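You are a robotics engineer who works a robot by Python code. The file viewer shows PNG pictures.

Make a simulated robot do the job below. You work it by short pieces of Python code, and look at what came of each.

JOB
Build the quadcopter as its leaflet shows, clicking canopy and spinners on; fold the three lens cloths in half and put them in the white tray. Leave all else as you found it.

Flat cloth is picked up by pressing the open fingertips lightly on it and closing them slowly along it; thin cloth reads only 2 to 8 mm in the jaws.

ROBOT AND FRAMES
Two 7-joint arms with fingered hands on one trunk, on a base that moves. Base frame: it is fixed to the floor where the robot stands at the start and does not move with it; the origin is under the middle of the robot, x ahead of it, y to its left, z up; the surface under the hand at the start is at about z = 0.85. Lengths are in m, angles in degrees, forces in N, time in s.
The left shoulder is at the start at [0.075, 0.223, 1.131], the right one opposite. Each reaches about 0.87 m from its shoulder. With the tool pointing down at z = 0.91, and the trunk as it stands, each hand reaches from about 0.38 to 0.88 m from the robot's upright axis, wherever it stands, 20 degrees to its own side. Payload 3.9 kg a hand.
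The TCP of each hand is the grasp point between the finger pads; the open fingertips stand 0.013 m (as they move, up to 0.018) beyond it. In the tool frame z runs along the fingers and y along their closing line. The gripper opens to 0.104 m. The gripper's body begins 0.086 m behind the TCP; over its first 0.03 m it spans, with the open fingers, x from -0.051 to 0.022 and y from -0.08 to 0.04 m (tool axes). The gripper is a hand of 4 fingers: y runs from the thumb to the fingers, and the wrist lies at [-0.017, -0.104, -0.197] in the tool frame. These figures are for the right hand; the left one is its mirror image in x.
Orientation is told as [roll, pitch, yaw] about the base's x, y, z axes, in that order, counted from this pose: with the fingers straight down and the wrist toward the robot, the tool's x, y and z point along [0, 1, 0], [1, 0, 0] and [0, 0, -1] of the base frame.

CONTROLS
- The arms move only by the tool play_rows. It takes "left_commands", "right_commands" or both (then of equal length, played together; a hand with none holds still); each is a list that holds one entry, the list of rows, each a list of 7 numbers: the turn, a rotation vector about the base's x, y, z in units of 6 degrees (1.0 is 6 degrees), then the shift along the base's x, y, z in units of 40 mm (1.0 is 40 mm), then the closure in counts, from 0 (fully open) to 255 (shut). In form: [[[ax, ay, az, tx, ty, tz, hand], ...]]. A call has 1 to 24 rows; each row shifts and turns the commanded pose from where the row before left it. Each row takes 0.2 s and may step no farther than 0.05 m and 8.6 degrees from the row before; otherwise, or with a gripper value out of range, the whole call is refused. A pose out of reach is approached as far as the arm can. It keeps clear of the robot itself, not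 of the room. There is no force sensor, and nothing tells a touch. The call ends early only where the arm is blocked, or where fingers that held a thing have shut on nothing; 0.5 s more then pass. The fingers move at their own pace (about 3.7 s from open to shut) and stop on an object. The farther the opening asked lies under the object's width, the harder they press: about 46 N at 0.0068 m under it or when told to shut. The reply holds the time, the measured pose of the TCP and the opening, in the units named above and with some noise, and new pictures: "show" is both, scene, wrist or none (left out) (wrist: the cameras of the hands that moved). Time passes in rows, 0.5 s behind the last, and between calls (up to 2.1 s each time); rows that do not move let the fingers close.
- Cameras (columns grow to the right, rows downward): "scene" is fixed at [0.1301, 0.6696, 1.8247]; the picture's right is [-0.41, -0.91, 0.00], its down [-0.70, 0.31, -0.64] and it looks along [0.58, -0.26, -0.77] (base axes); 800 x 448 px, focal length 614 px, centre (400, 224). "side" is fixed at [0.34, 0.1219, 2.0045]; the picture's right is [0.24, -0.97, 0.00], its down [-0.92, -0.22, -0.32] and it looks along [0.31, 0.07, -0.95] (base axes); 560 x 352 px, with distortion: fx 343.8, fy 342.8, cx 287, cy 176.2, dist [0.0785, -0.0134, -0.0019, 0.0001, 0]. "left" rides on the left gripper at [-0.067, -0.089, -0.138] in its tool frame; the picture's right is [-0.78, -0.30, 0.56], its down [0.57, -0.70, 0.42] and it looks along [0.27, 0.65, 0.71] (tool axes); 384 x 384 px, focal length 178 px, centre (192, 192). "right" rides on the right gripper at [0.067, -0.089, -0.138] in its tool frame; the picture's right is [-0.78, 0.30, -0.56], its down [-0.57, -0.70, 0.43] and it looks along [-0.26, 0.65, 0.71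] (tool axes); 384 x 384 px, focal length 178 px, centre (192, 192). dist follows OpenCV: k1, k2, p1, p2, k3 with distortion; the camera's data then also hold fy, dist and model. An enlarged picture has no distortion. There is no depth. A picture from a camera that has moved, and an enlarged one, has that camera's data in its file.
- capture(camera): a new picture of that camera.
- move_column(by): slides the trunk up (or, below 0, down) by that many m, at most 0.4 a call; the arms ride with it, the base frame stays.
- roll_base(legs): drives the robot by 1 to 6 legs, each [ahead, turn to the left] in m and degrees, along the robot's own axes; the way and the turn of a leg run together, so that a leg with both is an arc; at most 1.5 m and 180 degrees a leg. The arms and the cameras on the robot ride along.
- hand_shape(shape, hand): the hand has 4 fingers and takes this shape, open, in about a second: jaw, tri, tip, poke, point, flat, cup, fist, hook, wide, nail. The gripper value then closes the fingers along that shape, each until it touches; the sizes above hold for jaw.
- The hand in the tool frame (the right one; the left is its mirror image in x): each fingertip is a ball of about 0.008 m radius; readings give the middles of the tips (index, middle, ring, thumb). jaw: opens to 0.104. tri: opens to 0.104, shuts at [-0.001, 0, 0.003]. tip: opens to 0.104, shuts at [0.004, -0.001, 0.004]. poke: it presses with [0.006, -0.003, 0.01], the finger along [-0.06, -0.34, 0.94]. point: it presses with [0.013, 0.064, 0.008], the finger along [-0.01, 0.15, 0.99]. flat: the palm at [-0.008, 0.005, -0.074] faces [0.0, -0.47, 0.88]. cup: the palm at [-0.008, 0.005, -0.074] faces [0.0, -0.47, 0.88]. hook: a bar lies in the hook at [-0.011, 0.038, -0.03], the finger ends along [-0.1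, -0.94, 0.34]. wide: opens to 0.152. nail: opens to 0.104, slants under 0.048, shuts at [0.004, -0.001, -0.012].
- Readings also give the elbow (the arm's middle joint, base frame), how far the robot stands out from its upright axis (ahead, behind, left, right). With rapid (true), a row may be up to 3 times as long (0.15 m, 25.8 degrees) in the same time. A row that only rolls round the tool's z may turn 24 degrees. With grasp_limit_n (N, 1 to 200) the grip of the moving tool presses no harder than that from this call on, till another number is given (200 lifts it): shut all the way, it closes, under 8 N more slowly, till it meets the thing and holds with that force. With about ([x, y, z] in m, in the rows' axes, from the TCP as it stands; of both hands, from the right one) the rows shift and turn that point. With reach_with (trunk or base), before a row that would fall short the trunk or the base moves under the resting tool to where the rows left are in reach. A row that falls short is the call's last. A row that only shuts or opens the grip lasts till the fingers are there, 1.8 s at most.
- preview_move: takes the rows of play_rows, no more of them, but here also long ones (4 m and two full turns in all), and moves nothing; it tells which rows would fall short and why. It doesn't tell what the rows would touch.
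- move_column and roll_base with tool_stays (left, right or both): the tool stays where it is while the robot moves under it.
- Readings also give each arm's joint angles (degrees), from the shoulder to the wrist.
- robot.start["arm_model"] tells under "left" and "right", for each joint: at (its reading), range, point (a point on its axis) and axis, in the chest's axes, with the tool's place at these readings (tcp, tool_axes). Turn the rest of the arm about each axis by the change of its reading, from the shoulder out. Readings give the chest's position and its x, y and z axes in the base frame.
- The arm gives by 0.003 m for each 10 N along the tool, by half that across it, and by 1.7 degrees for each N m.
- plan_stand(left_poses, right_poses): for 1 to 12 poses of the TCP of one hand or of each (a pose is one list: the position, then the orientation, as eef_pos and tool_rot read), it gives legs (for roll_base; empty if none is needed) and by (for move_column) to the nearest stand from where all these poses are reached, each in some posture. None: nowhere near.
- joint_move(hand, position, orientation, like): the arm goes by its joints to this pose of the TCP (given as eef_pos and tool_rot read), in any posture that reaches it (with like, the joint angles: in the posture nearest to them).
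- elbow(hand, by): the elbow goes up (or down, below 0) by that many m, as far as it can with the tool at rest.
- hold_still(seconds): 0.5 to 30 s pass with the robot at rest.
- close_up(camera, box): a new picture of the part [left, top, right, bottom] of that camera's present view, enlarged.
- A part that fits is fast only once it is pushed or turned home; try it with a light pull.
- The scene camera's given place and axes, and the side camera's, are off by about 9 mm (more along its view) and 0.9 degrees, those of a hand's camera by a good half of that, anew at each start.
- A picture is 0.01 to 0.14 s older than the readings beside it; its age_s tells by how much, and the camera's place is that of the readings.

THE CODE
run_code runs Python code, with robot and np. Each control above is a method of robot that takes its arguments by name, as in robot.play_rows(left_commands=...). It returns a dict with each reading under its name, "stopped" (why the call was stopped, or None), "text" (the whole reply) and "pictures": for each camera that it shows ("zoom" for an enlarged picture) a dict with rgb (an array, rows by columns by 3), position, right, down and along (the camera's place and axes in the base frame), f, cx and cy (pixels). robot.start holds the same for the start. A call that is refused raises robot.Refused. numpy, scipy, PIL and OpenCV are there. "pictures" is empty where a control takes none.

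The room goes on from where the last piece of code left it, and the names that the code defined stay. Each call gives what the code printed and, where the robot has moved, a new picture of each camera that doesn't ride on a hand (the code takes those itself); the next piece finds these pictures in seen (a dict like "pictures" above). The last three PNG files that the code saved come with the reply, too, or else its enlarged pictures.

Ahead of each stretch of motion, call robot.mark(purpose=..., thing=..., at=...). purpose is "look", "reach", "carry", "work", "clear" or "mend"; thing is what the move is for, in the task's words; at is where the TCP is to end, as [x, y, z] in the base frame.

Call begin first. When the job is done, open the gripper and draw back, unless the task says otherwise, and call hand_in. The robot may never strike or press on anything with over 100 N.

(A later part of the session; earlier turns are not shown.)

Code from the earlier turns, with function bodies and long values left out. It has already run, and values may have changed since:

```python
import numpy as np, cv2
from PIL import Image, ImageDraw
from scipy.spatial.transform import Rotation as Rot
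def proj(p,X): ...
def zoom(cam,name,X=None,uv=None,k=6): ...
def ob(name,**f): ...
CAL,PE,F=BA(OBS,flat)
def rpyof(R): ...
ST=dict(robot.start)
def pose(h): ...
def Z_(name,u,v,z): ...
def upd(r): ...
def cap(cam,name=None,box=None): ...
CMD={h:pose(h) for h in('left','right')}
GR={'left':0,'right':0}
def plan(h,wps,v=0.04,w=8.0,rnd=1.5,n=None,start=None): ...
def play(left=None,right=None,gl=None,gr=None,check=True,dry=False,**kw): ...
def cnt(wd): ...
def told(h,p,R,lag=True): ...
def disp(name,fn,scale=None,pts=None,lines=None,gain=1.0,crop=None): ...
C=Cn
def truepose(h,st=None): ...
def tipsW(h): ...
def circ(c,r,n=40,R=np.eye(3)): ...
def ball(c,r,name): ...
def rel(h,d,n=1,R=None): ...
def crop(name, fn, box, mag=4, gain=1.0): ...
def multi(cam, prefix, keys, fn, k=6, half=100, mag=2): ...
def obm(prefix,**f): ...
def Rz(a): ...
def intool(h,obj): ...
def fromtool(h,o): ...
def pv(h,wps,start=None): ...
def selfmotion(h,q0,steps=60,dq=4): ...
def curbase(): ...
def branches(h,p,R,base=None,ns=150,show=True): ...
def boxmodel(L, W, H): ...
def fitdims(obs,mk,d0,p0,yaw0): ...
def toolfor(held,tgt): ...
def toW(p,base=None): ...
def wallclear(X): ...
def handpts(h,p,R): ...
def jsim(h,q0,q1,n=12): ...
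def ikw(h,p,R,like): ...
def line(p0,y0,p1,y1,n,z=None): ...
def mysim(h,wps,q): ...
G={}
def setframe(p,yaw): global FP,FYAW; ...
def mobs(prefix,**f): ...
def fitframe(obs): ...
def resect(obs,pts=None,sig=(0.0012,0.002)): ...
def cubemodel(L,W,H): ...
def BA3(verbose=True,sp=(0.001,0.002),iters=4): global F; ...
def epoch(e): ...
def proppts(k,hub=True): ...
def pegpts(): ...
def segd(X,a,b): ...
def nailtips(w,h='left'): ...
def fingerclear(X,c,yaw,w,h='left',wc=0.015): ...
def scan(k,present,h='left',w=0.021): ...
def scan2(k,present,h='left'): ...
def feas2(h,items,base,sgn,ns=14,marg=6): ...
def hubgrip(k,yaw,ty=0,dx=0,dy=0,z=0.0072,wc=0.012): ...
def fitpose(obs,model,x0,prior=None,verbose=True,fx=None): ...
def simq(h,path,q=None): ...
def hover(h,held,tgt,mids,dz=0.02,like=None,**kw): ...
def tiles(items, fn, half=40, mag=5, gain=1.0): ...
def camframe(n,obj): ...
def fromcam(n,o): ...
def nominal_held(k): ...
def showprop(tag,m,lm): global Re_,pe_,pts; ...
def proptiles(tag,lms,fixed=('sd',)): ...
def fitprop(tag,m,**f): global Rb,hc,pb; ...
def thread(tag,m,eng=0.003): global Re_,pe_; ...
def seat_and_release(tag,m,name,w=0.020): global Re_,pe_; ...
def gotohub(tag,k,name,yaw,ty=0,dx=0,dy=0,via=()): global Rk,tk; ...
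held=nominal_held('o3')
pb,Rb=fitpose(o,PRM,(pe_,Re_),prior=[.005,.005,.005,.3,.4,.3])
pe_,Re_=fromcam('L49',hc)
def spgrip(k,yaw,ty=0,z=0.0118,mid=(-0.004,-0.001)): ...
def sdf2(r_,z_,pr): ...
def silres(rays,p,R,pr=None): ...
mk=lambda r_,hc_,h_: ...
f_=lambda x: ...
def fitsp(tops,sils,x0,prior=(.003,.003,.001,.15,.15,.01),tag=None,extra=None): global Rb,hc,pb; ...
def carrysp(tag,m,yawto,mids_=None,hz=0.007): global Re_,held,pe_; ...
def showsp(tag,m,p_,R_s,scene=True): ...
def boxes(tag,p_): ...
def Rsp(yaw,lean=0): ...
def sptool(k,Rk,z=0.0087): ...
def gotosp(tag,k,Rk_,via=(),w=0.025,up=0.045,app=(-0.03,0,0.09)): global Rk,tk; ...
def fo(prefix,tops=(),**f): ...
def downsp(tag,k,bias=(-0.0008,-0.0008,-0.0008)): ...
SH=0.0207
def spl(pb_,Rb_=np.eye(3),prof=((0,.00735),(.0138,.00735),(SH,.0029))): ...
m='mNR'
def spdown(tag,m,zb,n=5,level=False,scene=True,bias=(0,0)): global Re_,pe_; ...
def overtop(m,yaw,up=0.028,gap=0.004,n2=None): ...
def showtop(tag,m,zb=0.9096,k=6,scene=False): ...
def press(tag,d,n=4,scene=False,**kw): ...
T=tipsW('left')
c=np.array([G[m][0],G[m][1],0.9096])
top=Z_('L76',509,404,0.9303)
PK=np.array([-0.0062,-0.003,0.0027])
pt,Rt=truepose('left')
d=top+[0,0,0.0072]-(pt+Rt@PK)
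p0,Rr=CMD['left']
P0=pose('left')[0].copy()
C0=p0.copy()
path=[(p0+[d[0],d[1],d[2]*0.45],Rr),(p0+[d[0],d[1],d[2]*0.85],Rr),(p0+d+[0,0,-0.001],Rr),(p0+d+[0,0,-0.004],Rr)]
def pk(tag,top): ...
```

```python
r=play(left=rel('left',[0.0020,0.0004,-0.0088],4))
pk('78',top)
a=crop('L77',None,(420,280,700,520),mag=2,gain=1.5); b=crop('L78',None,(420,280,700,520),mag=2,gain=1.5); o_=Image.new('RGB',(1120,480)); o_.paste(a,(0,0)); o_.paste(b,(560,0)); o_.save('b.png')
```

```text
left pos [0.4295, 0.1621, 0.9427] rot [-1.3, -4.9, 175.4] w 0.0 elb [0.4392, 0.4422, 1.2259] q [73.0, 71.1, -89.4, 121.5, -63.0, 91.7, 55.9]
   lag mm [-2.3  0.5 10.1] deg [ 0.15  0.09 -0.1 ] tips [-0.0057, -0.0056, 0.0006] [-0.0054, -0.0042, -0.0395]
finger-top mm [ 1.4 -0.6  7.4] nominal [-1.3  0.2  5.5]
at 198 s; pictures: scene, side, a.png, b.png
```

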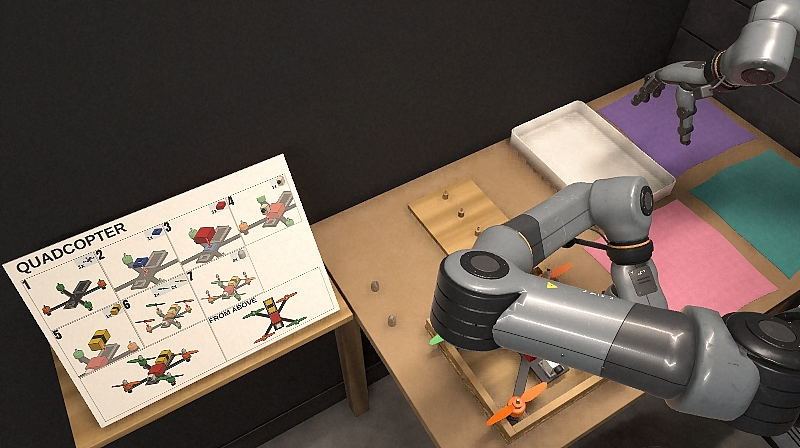

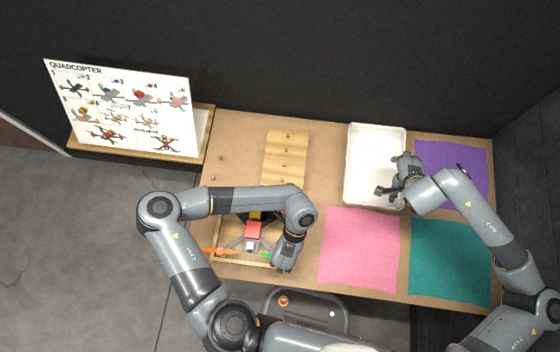

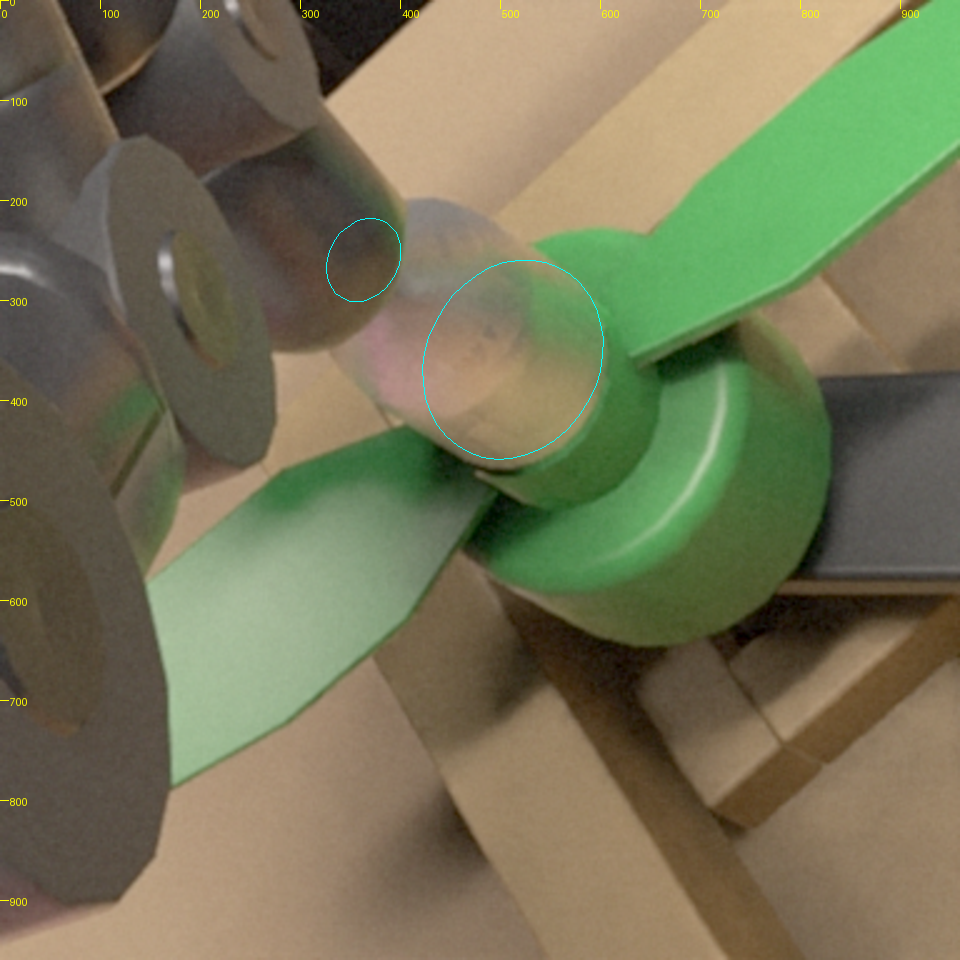

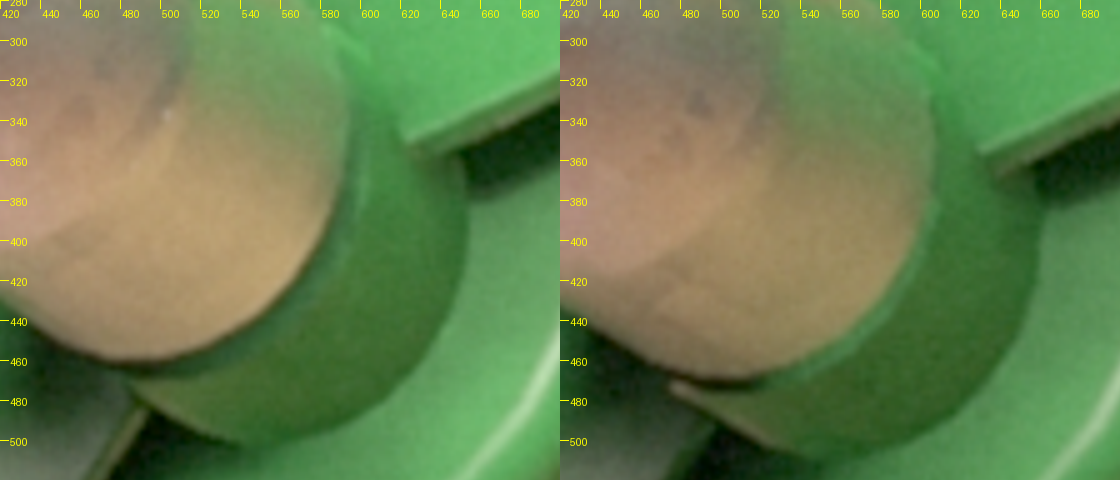

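```python
robot.mark(purpose='work',thing='spinner',at=[0.4385,0.1647,0.921])
p0,Rr=CMD['left']
r=play(left=[(p0+[-0.0012,-0.0002,0.006],Rr),(p0+[-0.002,-0.0004,0.013],Rr),(p0+[-0.002,0,0.028],Rr)])
r=upd(robot.hand_shape(shape='tip',hand='left')); GR['left']=0
c=np.array([top[0],top[1],0.9085])
zoom('left','L79',X=c+[0,0,0.01],k=6); disp('L79','a.png',gain=1.6,lines=spl(c)[::2])
```

```text
left pos [0.4301, 0.1626, 0.9599] rot [-0.9, -4.8, 175.4] w 0.0 elb [0.4361, 0.4441, 1.2368] q [75.1, 72.8, -89.1, 123.0, -60.9, 92.3, 56.0]
   lag mm [ 0.3  1.  -0.7] deg [-0.26  0.03 -0.07] tips [-0.0066, 0.0014, 0.0035] [-0.007, -0.004, -0.0409]
at 200 s; pictures: scene, side, a.png
```

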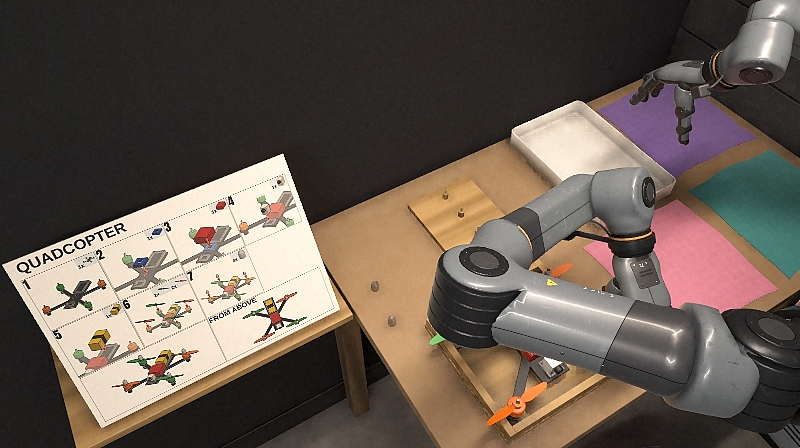

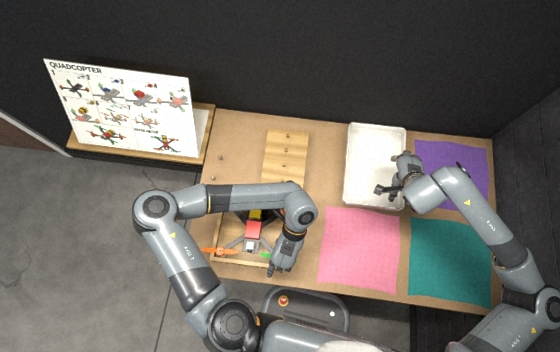

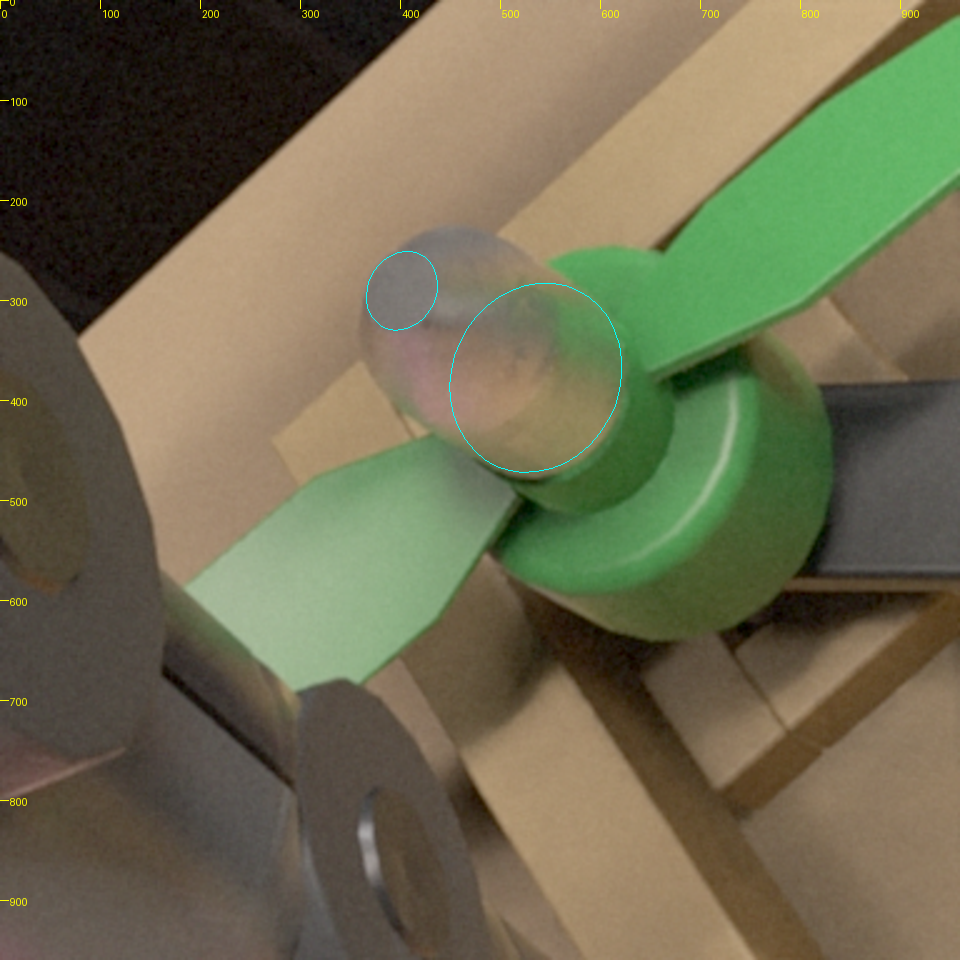

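```python
MID=np.array([-0.0033,-0.0004,0.0034])
def regrip(tag,top,Rk=None,n=14,mids=()):
    Rk=truepose('left')[1] if Rk is None else Rk
    tk=np.array([top[0],top[1],0.9085+0.009])-Rk@MID
    p,R=told('left',tk,Rk)
    r=play(left=plan('left',[(p,R)],n=n),gl=cnt(0.017),grasp_limit_n=9)
    pt,Rt=truepose('left'); err=np.array([top[0],top[1],0.9085+0.009])-(pt+Rt@MID); print('err',err*1000)
    c=np.array([top[0],top[1],0.9085]); T=tipsW('left'); zoom('left','L'+tag,X=c+[0,0,0.01],k=6); disp('L'+tag,'a.png',gain=1.6,lines=spl(c)[::2]+[ball(T[0],0.007,'L'+tag)])
    return err
err=regrip('80',top)
```

```text
left pos [0.4336, 0.164, 0.9254] rot [-0.9, -4.9, 175.4] w 0.017 elb [0.441, 0.4399, 1.2211] q [72.1, 70.3, -91.0, 120.0, -64.7, 90.0, 54.4]
   lag mm [ 0.5  0.9 -0.5] deg [0.01 0.1  0.1 ] tips [-0.0077, 0.0155, 0.0039] [-0.0004, -0.0187, 0.0031]
err [ 0.0539  0.4566 -0.2489]
at 205 s; pictures: scene, side, a.png
```

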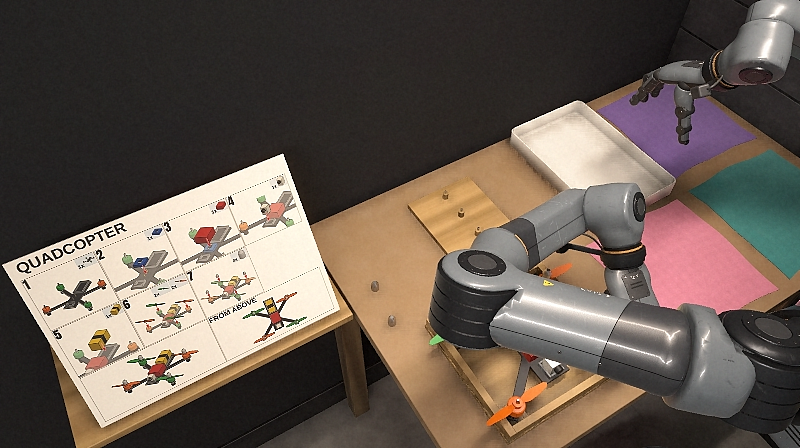

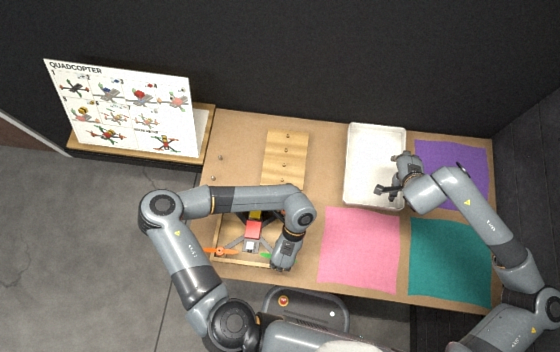

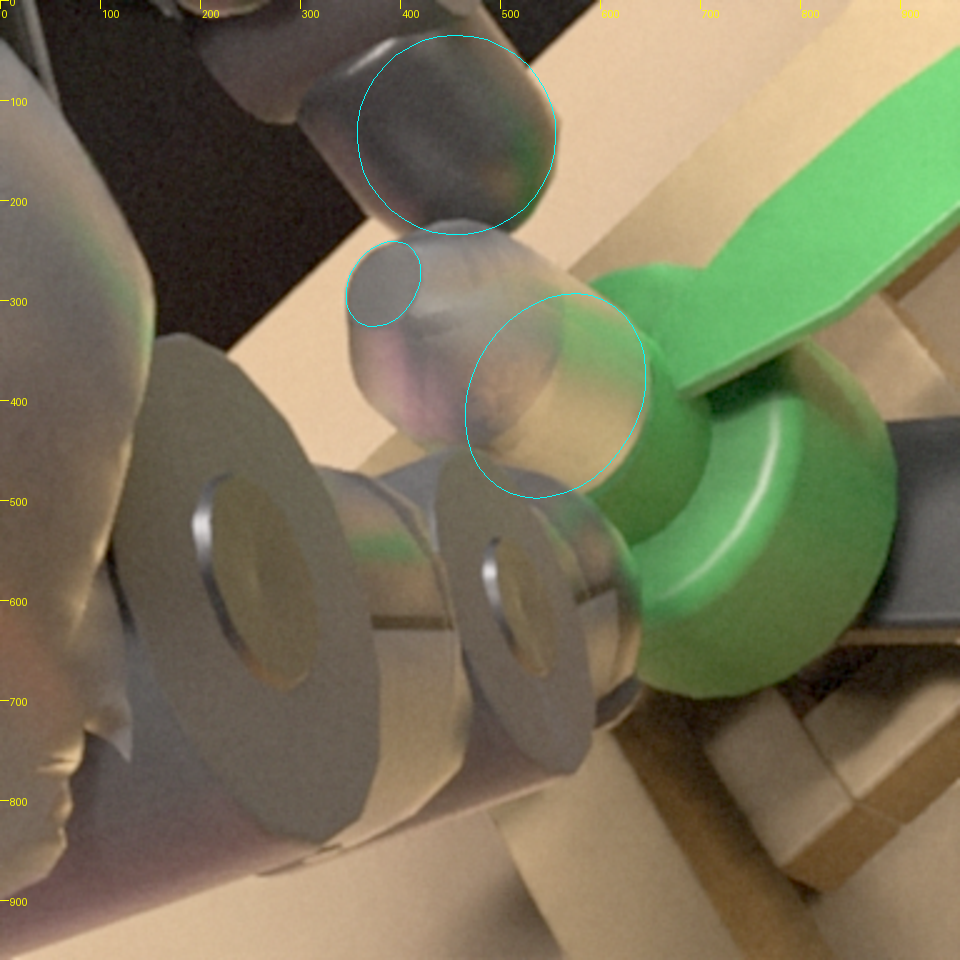

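```python
def pulltest(tag,top,err=(0,0,0),h=0.004):
    r=play(left=rel('left',[err[0]*0.7,err[1]*0.7,0],1)*2,gl=[255,255],grasp_limit_n=9)
    c=np.array([top[0],top[1],0.9085]); zoom('left','L'+tag+'a',X=c+[0,0,0.004],k=4); disp('L'+tag+'a','a.png',gain=1.6,lines=spl(c)[::2]+[circ(c-[0,0,0.009],0.014)])
    ti=np.array(ST['left_fingertips']); assert ST['left_opening']>0.0065 if 'left_opening' in ST else True
    assert ti[0,1]-ti[3,1]>0.019
    r=play(left=rel('left',[0,0,h],3))
    zoom('left','L'+tag+'b',X=c+[0,0,0.004+h*0.7],k=4); disp('L'+tag+'b','b.png',gain=1.6,lines=spl(c)[::2]+[circ(c-[0,0,0.009],0.014)])
pulltest('81',top,err)
```

```text
left pos [0.4339, 0.1649, 0.9244] rot [-0.9, -4.9, 175.4] w 0.0111 elb [0.441, 0.4411, 1.2211] q [72.0, 70.4, -91.1, 120.0, -64.8, 90.0, 54.2]
   lag mm [ 0.8  1.4 -1.5] deg [0.01 0.1  0.1 ] tips [-0.008, 0.0112, 0.0039] [0.0002, -0.0126, 0.0014]
left pos [0.4345, 0.1649, 0.9275] rot [-0.9, -4.8, 175.5] w 0.0111 elb [0.4409, 0.4409, 1.2221] q [72.2, 70.6, -90.8, 120.2, -64.4, 90.2, 54.4]
   lag mm [ 1.4  1.4 -2.4] deg [0.  0.  0.2] tips [-0.008, 0.0112, 0.0039] [-0.0003, -0.0134, 0.0017]
at 207 s; pictures: scene, side, a.png, b.png
```

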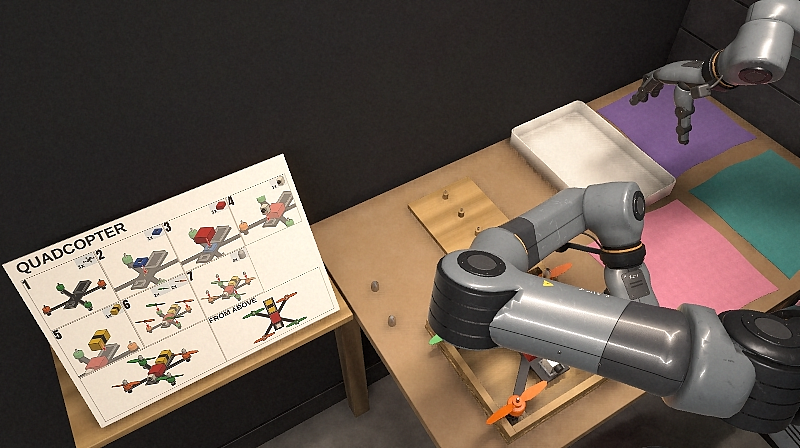

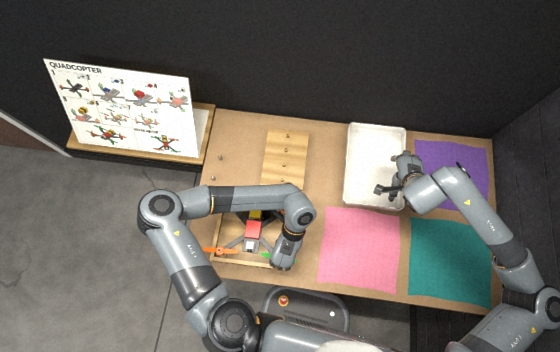

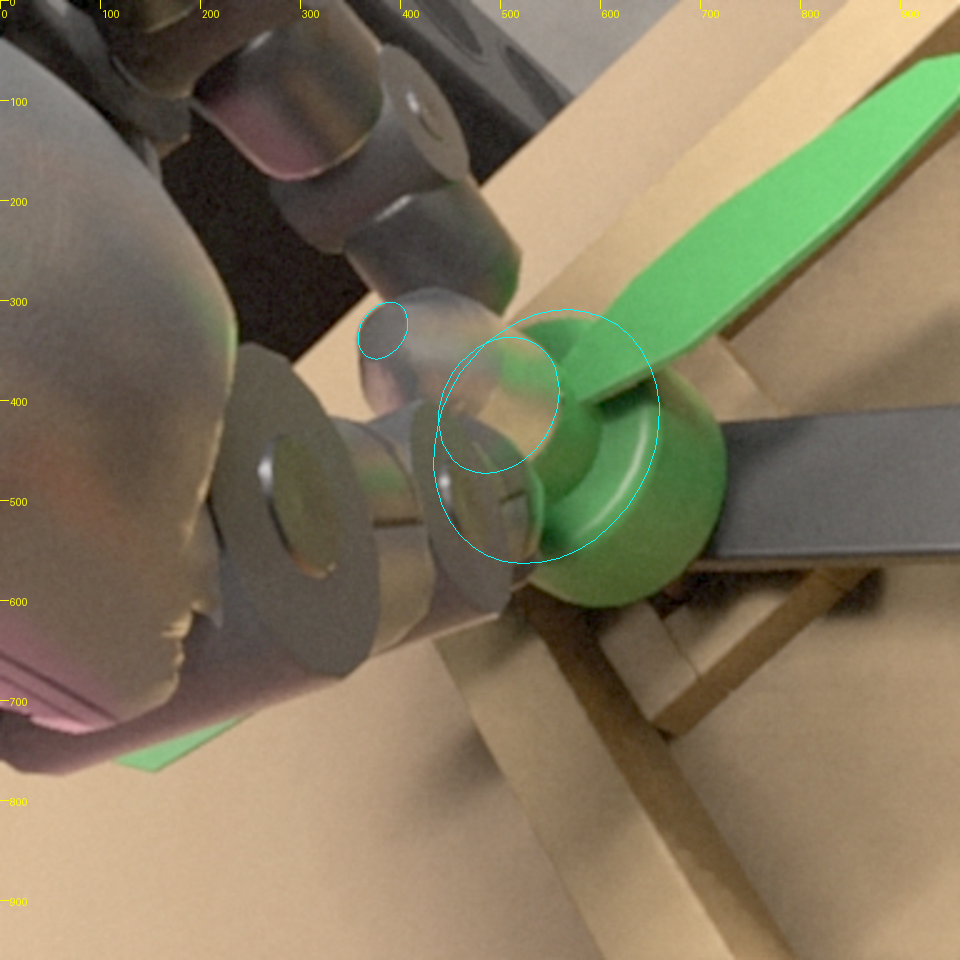

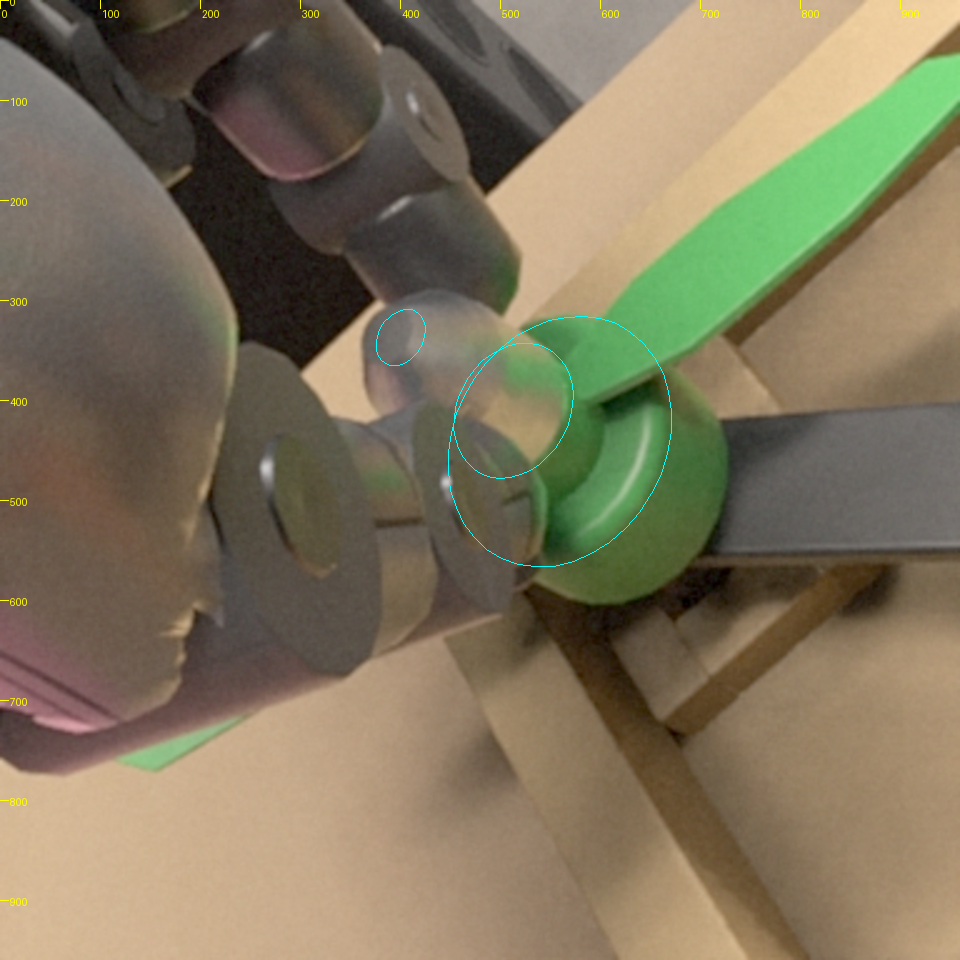

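```python
robot.mark(purpose='clear',thing='spinner',at=[0.4385,0.1647,0.97])
r=play(left=rel('left',[0,0,-0.0038],2)+rel('left',[0,0,-0.0038],1),gl=[255,255,cnt(0.023)])
MID=np.array([-0.0033,-0.0004,0.0034])
gotosp('82','sp2',Rsp(-122,0),up=0.055,app=(-0.03,-0.04,0.10))
```

```text
left pos [0.434, 0.1654, 0.9249] rot [-0.9, -4.8, 175.4] w 0.0235 elb [0.4408, 0.441, 1.2211] q [71.9, 70.4, -91.0, 120.0, -64.8, 90.0, 54.2]
   lag mm [ 0.9  1.9 -1.2] deg [0.  0.  0.1] tips [-0.0086, 0.0183, 0.0035] [-0.0008, -0.0196, 0.0026]
14 every row is in reach
left pos [0.65, 0.4526, 0.8993] rot [-0.8, -4.6, -121.3] w 0.0238 elb [0.4129, 0.461, 1.195] q [61.8, 74.0, -92.6, 46.8, -39.9, 99.3, 35.4]
   lag mm [ 0.3  0.5 -1.4] deg [ 0.09 -0.15 -0.03] tips [-0.0086, 0.0183, 0.0035] [-0.0008, -0.0196, 0.0026]
at 212 s; pictures: scene, side, a.png
```

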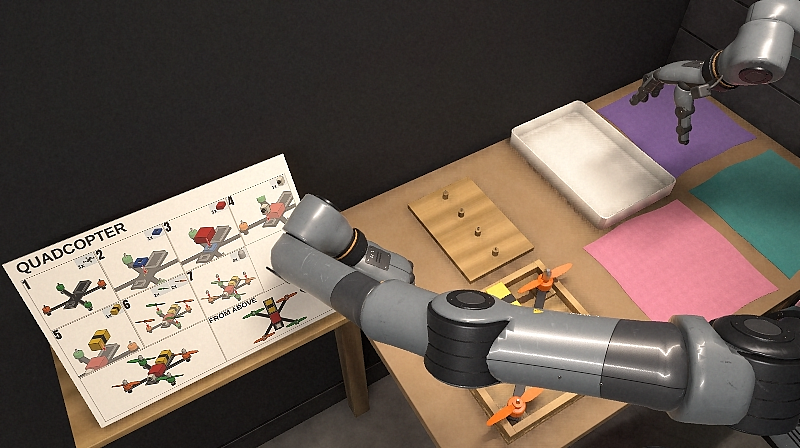

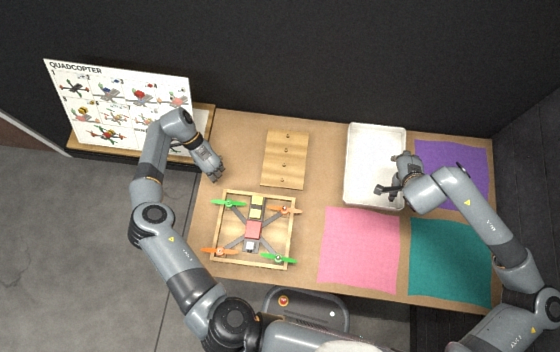

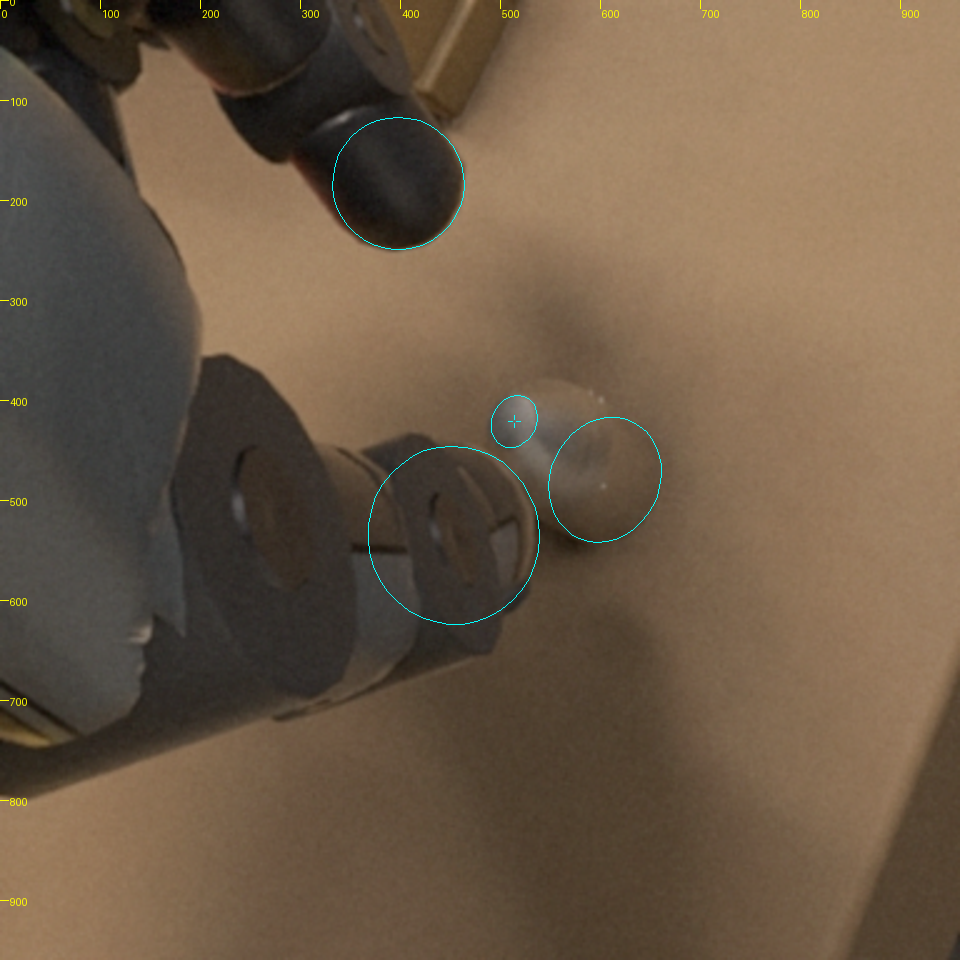

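```python
multi('side','sd82',['mNL3','mFL3','tFR3','tNR3'],'c.png',half=60,mag=3)
multi('scene','sc82',['mNL3','tFR3'],'b.png',half=60,mag=3)
def sptool(k,Rk,z=0.0096): return np.array([F[k][0],F[k][1],0.851+z])-Rk@MID
err=downsp('83','sp2',bias=(-0.0005,-0.0003,-0.0003))
```

```text
left pos [0.6509, 0.4516, 0.8676] rot [-0.7, -4.5, -121.3] w 0.024 elb [0.42, 0.454, 1.1779] q [59.2, 70.5, -92.8, 43.2, -39.5, 97.6, 33.2]
   lag mm [ 1.3  0.4 -1.3] deg [ 0.12 -0.28  0.07] tips [-0.0086, 0.0183, 0.0035] [-0.0008, -0.0196, 0.0026]
err mm [-0.41  0.52  0.15] [0.0105 0.0091]
at 214 s; pictures: scene, side, c.png, b.png, a.png
```

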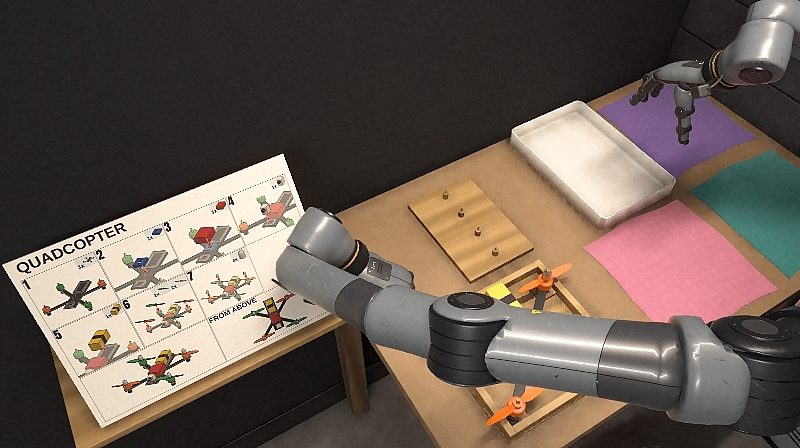

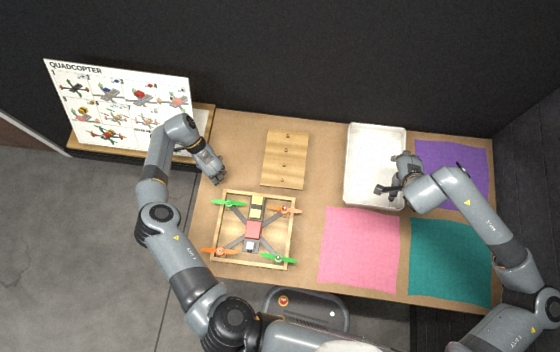

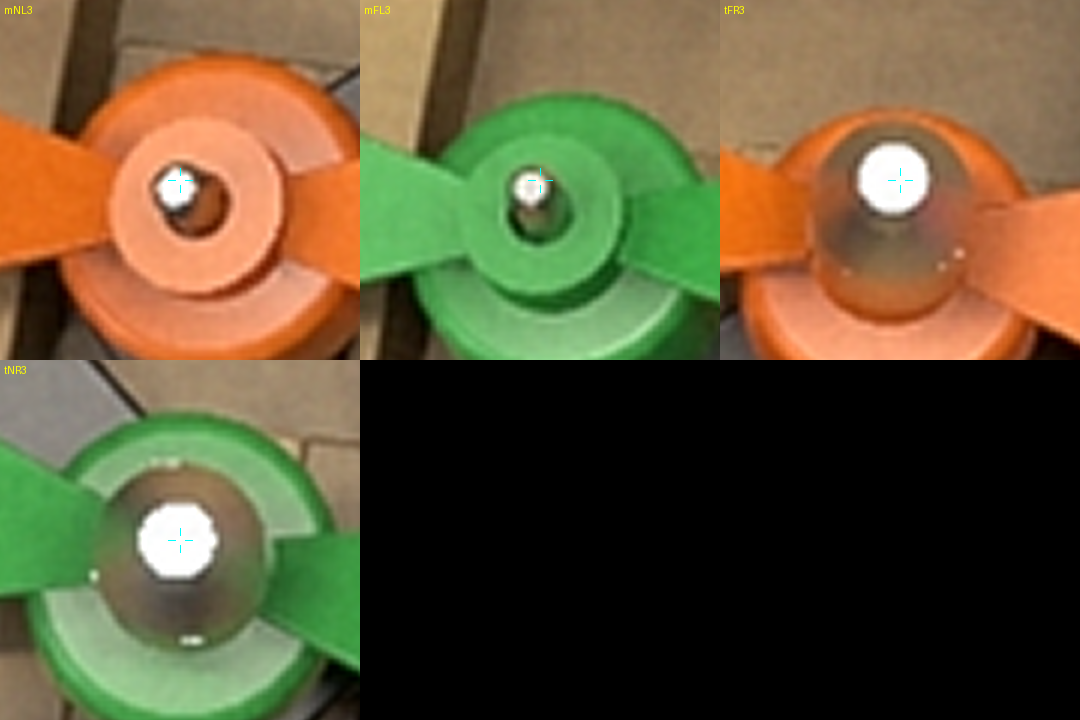

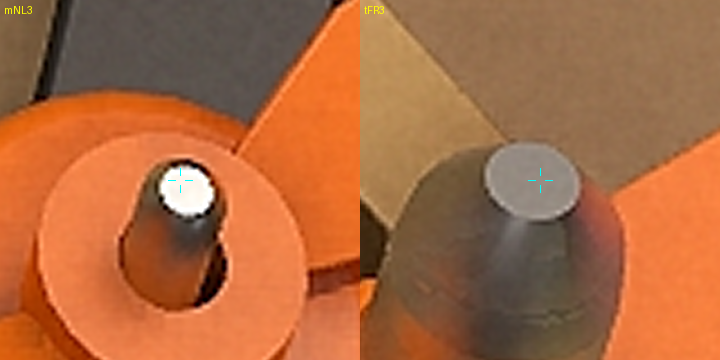

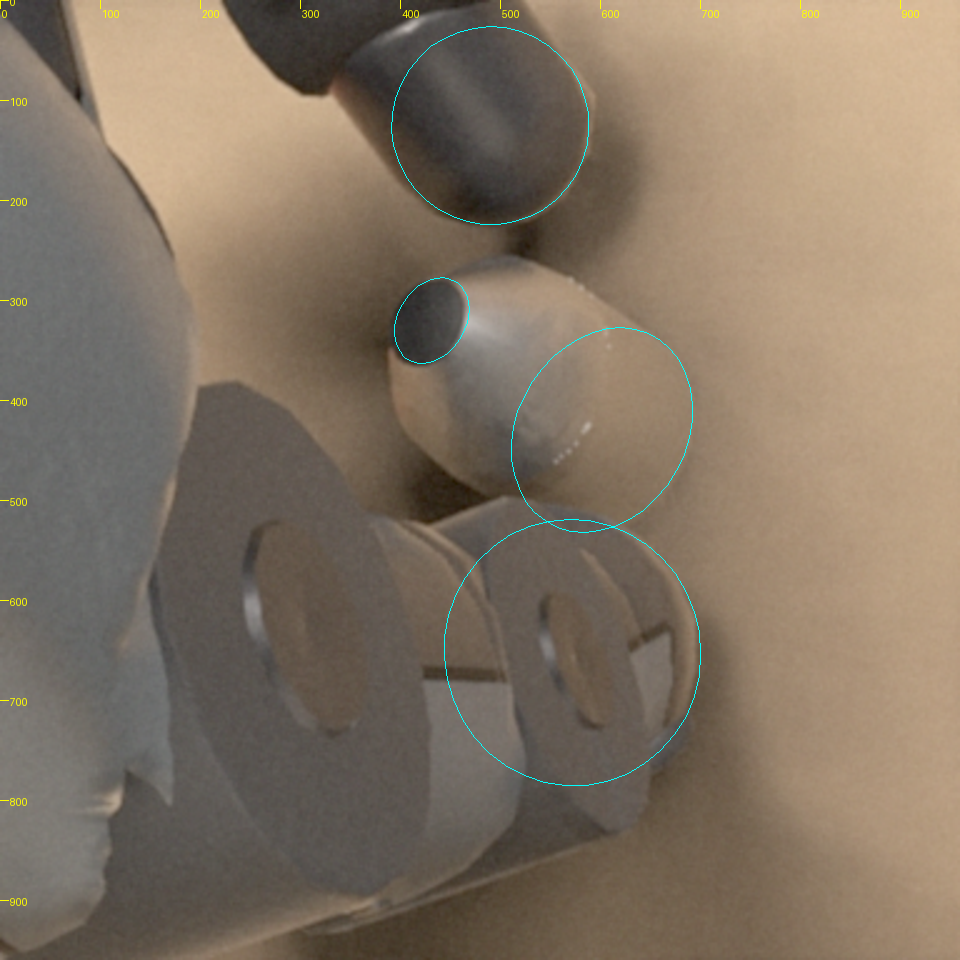

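```python
def fo(prefix,**f): return [(n,k[:3],u,v) for n,k,u,v in mobs(prefix,**f)]
fitframe(fo('sd82',mNL3=(177,188),mFL3=(532,187),tFR3=(893.5,179),tNR3=(178,541))+fo('sc82',mNL3=(186,190),tFR3=(532.5,181))); epoch('4')
ob('L83',sp2=(429,321)); BA3(verbose=False)
r=play(left=rel('left',[-0.0003,0.0004,-0.0003],1)*2,gl=[255,255],grasp_limit_n=9)
showsp('84','mNL',F['sp2']-[0,0,SH],np.eye(3),scene=False)
```

```text
pos [0.5052 0.2651 0.    ] rpy [-0.   -0.    6.83] sd mm [0.11 0.11 0.01] deg [0.   0.   0.05] res mm [ 0.1  -0.07  0.02 -0.11 -0.01 -0.01  0.13 -0.12  0.01 -0.02 -0.01  0.18]
frame [0.5052 0.2651 0.    ] 6.83
left pos [0.6504, 0.453, 0.8676] rot [-0.7, -4.5, -121.3] w 0.01 elb [0.4198, 0.4541, 1.177] q [59.1, 70.5, -92.8, 43.0, -39.5, 97.7, 33.1]
   lag mm [ 1.1  1.4 -1. ] deg [ 0.12 -0.28  0.07] tips [-0.0074, 0.0099, 0.0037] [0.0008, -0.0137, 0.0015]
at 215 s; pictures: scene, side, a.png
```

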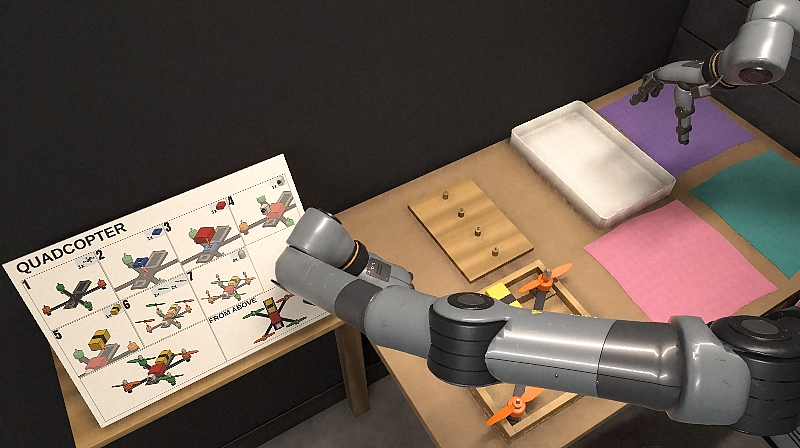

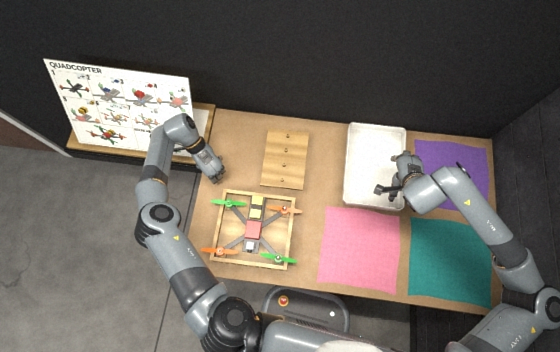

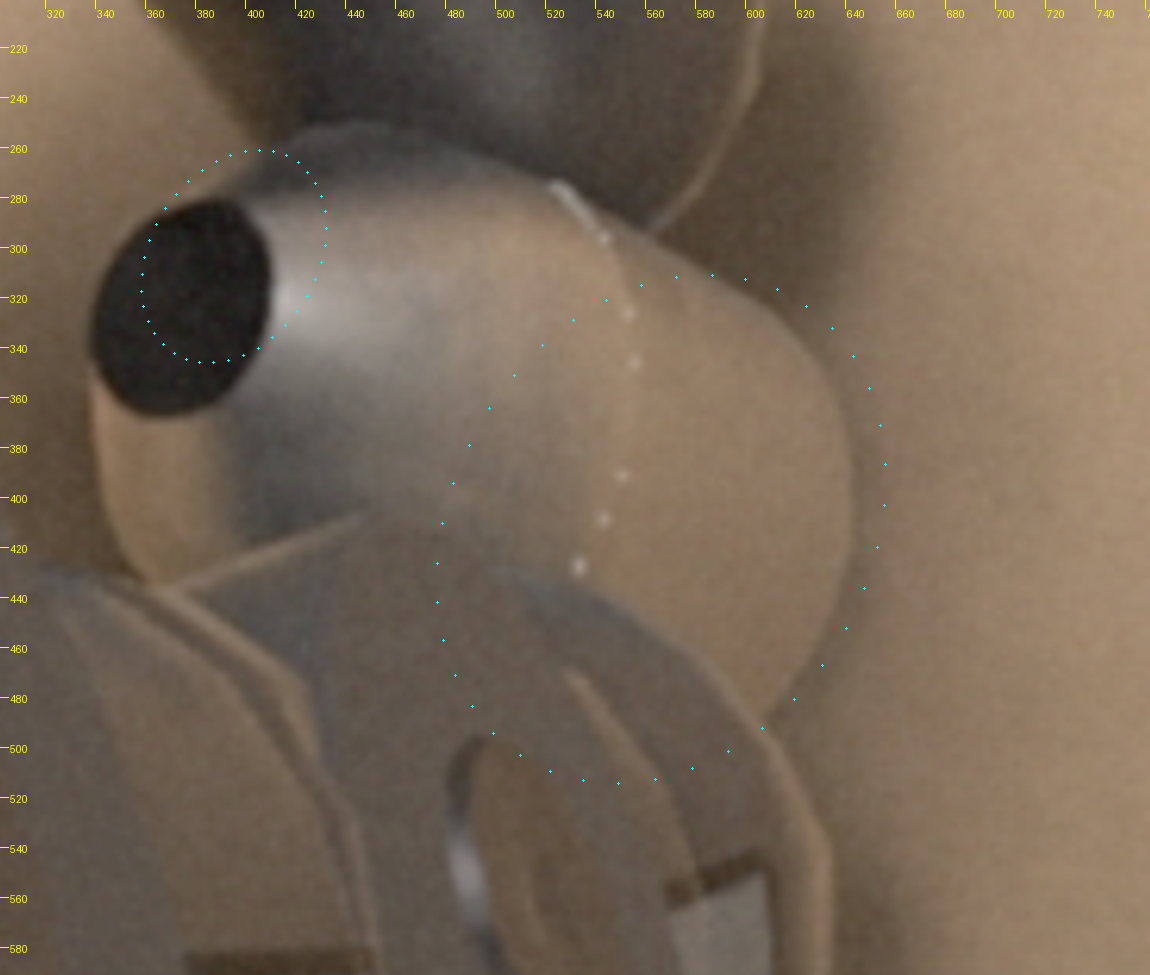

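```python
A,B=boxes('84',F['sp2']-[0,0,SH])
fitsp({'L84':A(182,308)},{'L84':[A(*x) for x in[(95,450),(115,545),(290,138),(360,121),(460,142),(650,233),(760,300),(830,385),(854,490),(835,610),(770,715)]]},(F['sp2']-[0,0,SH-0.0003],np.eye(3)),prior=(.003,.003,.0004,.15,.15,.01),tag='L84')
h_=intool('left',(pb,Rb)); print(h_[0]+0.0095*h_[1][:,2],h_[1][:,2])
m='mNL'
def carrysp(tag,m,yawto,mids_=None,hz=0.0065,first=(-0.025,0)):
    global held,pe_,Re_
    held=intool('left',(pb,Rb)); y0=rpyof(truepose('left')[1])[2]
    dR=Rot.from_rotvec(np.cross(Rb[:,2],[0,0,1])).as_matrix()
    tgt=(G[m]+[0,0,hz],Rz(yawto-y0)@dR@Rb)
    lift=rel('left',[0,0,.024],3); pl,Rl=lift[-1]
    mids=[(np.array([pl[0]+first[0],pl[1]+first[1],0.962]),Rl)]+list(mids_ or [])
    pt,Rt=toolfor(held,tgt); print(pt,rpyof(Rt))
    path=lift+hover('left',held,tgt,mids,dz=0.028,v=.035,w=8.2,rnd=1.4,start=lift[-1])
    t=pv('left',path[::2]+path[-1:]); assert t.startswith('every'),t
    robot.mark(purpose='carry',thing='spinner',at=[float(pt[0]),float(pt[1]),0.922])
    r=play(left=path)
    pe_,Re_=fromtool('left',held); print(pe_,(G[m]-pe_)*1000)
    showsp(tag,m,pe_,Re_)
    q=C(cap('left')); vis=[k for k in F if k.endswith('4') and len(k)==4 and k[0] in 'mtp' and (np.abs(proj(q,F[k])-192)<185).all()]; print(vis)
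    cap('left','L'+tag+'w'); disp('L'+tag+'w','c.png',gain=1.3,pts=[F[k] for k in vis])
carrysp('85',m,-130)
```

```text
pos [0.6525 0.453  0.8516] rpy [-0.07  3.76 -0.  ] sd mm [0.08 0.29 0.36] deg [0.64 0.37 0.57] res mm [-0.23  0.05]
sil mm [ 0.27  0.33  0.18  0.04 -0.11  0.19  0.03 -0.01  0.06  0.16  0.13]
axis [0.0657 0.0012 0.9978] tilt 3.8
[-0.0017 -0.0004  0.0027] [ 0.0388  0.0234 -0.999 ]
[0.4178 0.3459 0.9361] [   2.2196   -1.3443 -130.1306]
left pos [0.4133, 0.3461, 0.9397] rot [2.0, -2.2, -129.6] w 0.0097 elb [0.2081, 0.4869, 1.316] q [59.7, 122.7, -96.9, 122.2, -48.3, 75.7, 41.6]
   lag mm [ 0.4  1.5 -1.4] deg [ 0.04 -0.08 -0.09] tips [-0.0074, 0.0099, 0.0037] [-0.0001, -0.0142, 0.0031]
[0.4164 0.3488 0.9231] [ 0.4429 -1.6139 -5.6925]
['mFR4', 'mNL4', 'mNR4', 'pNL4', 'pNR4', 'tNL4', 'tNR4', 'tFR4']
at 219 s; pictures: scene, side, a.png, b.png, c.png
```

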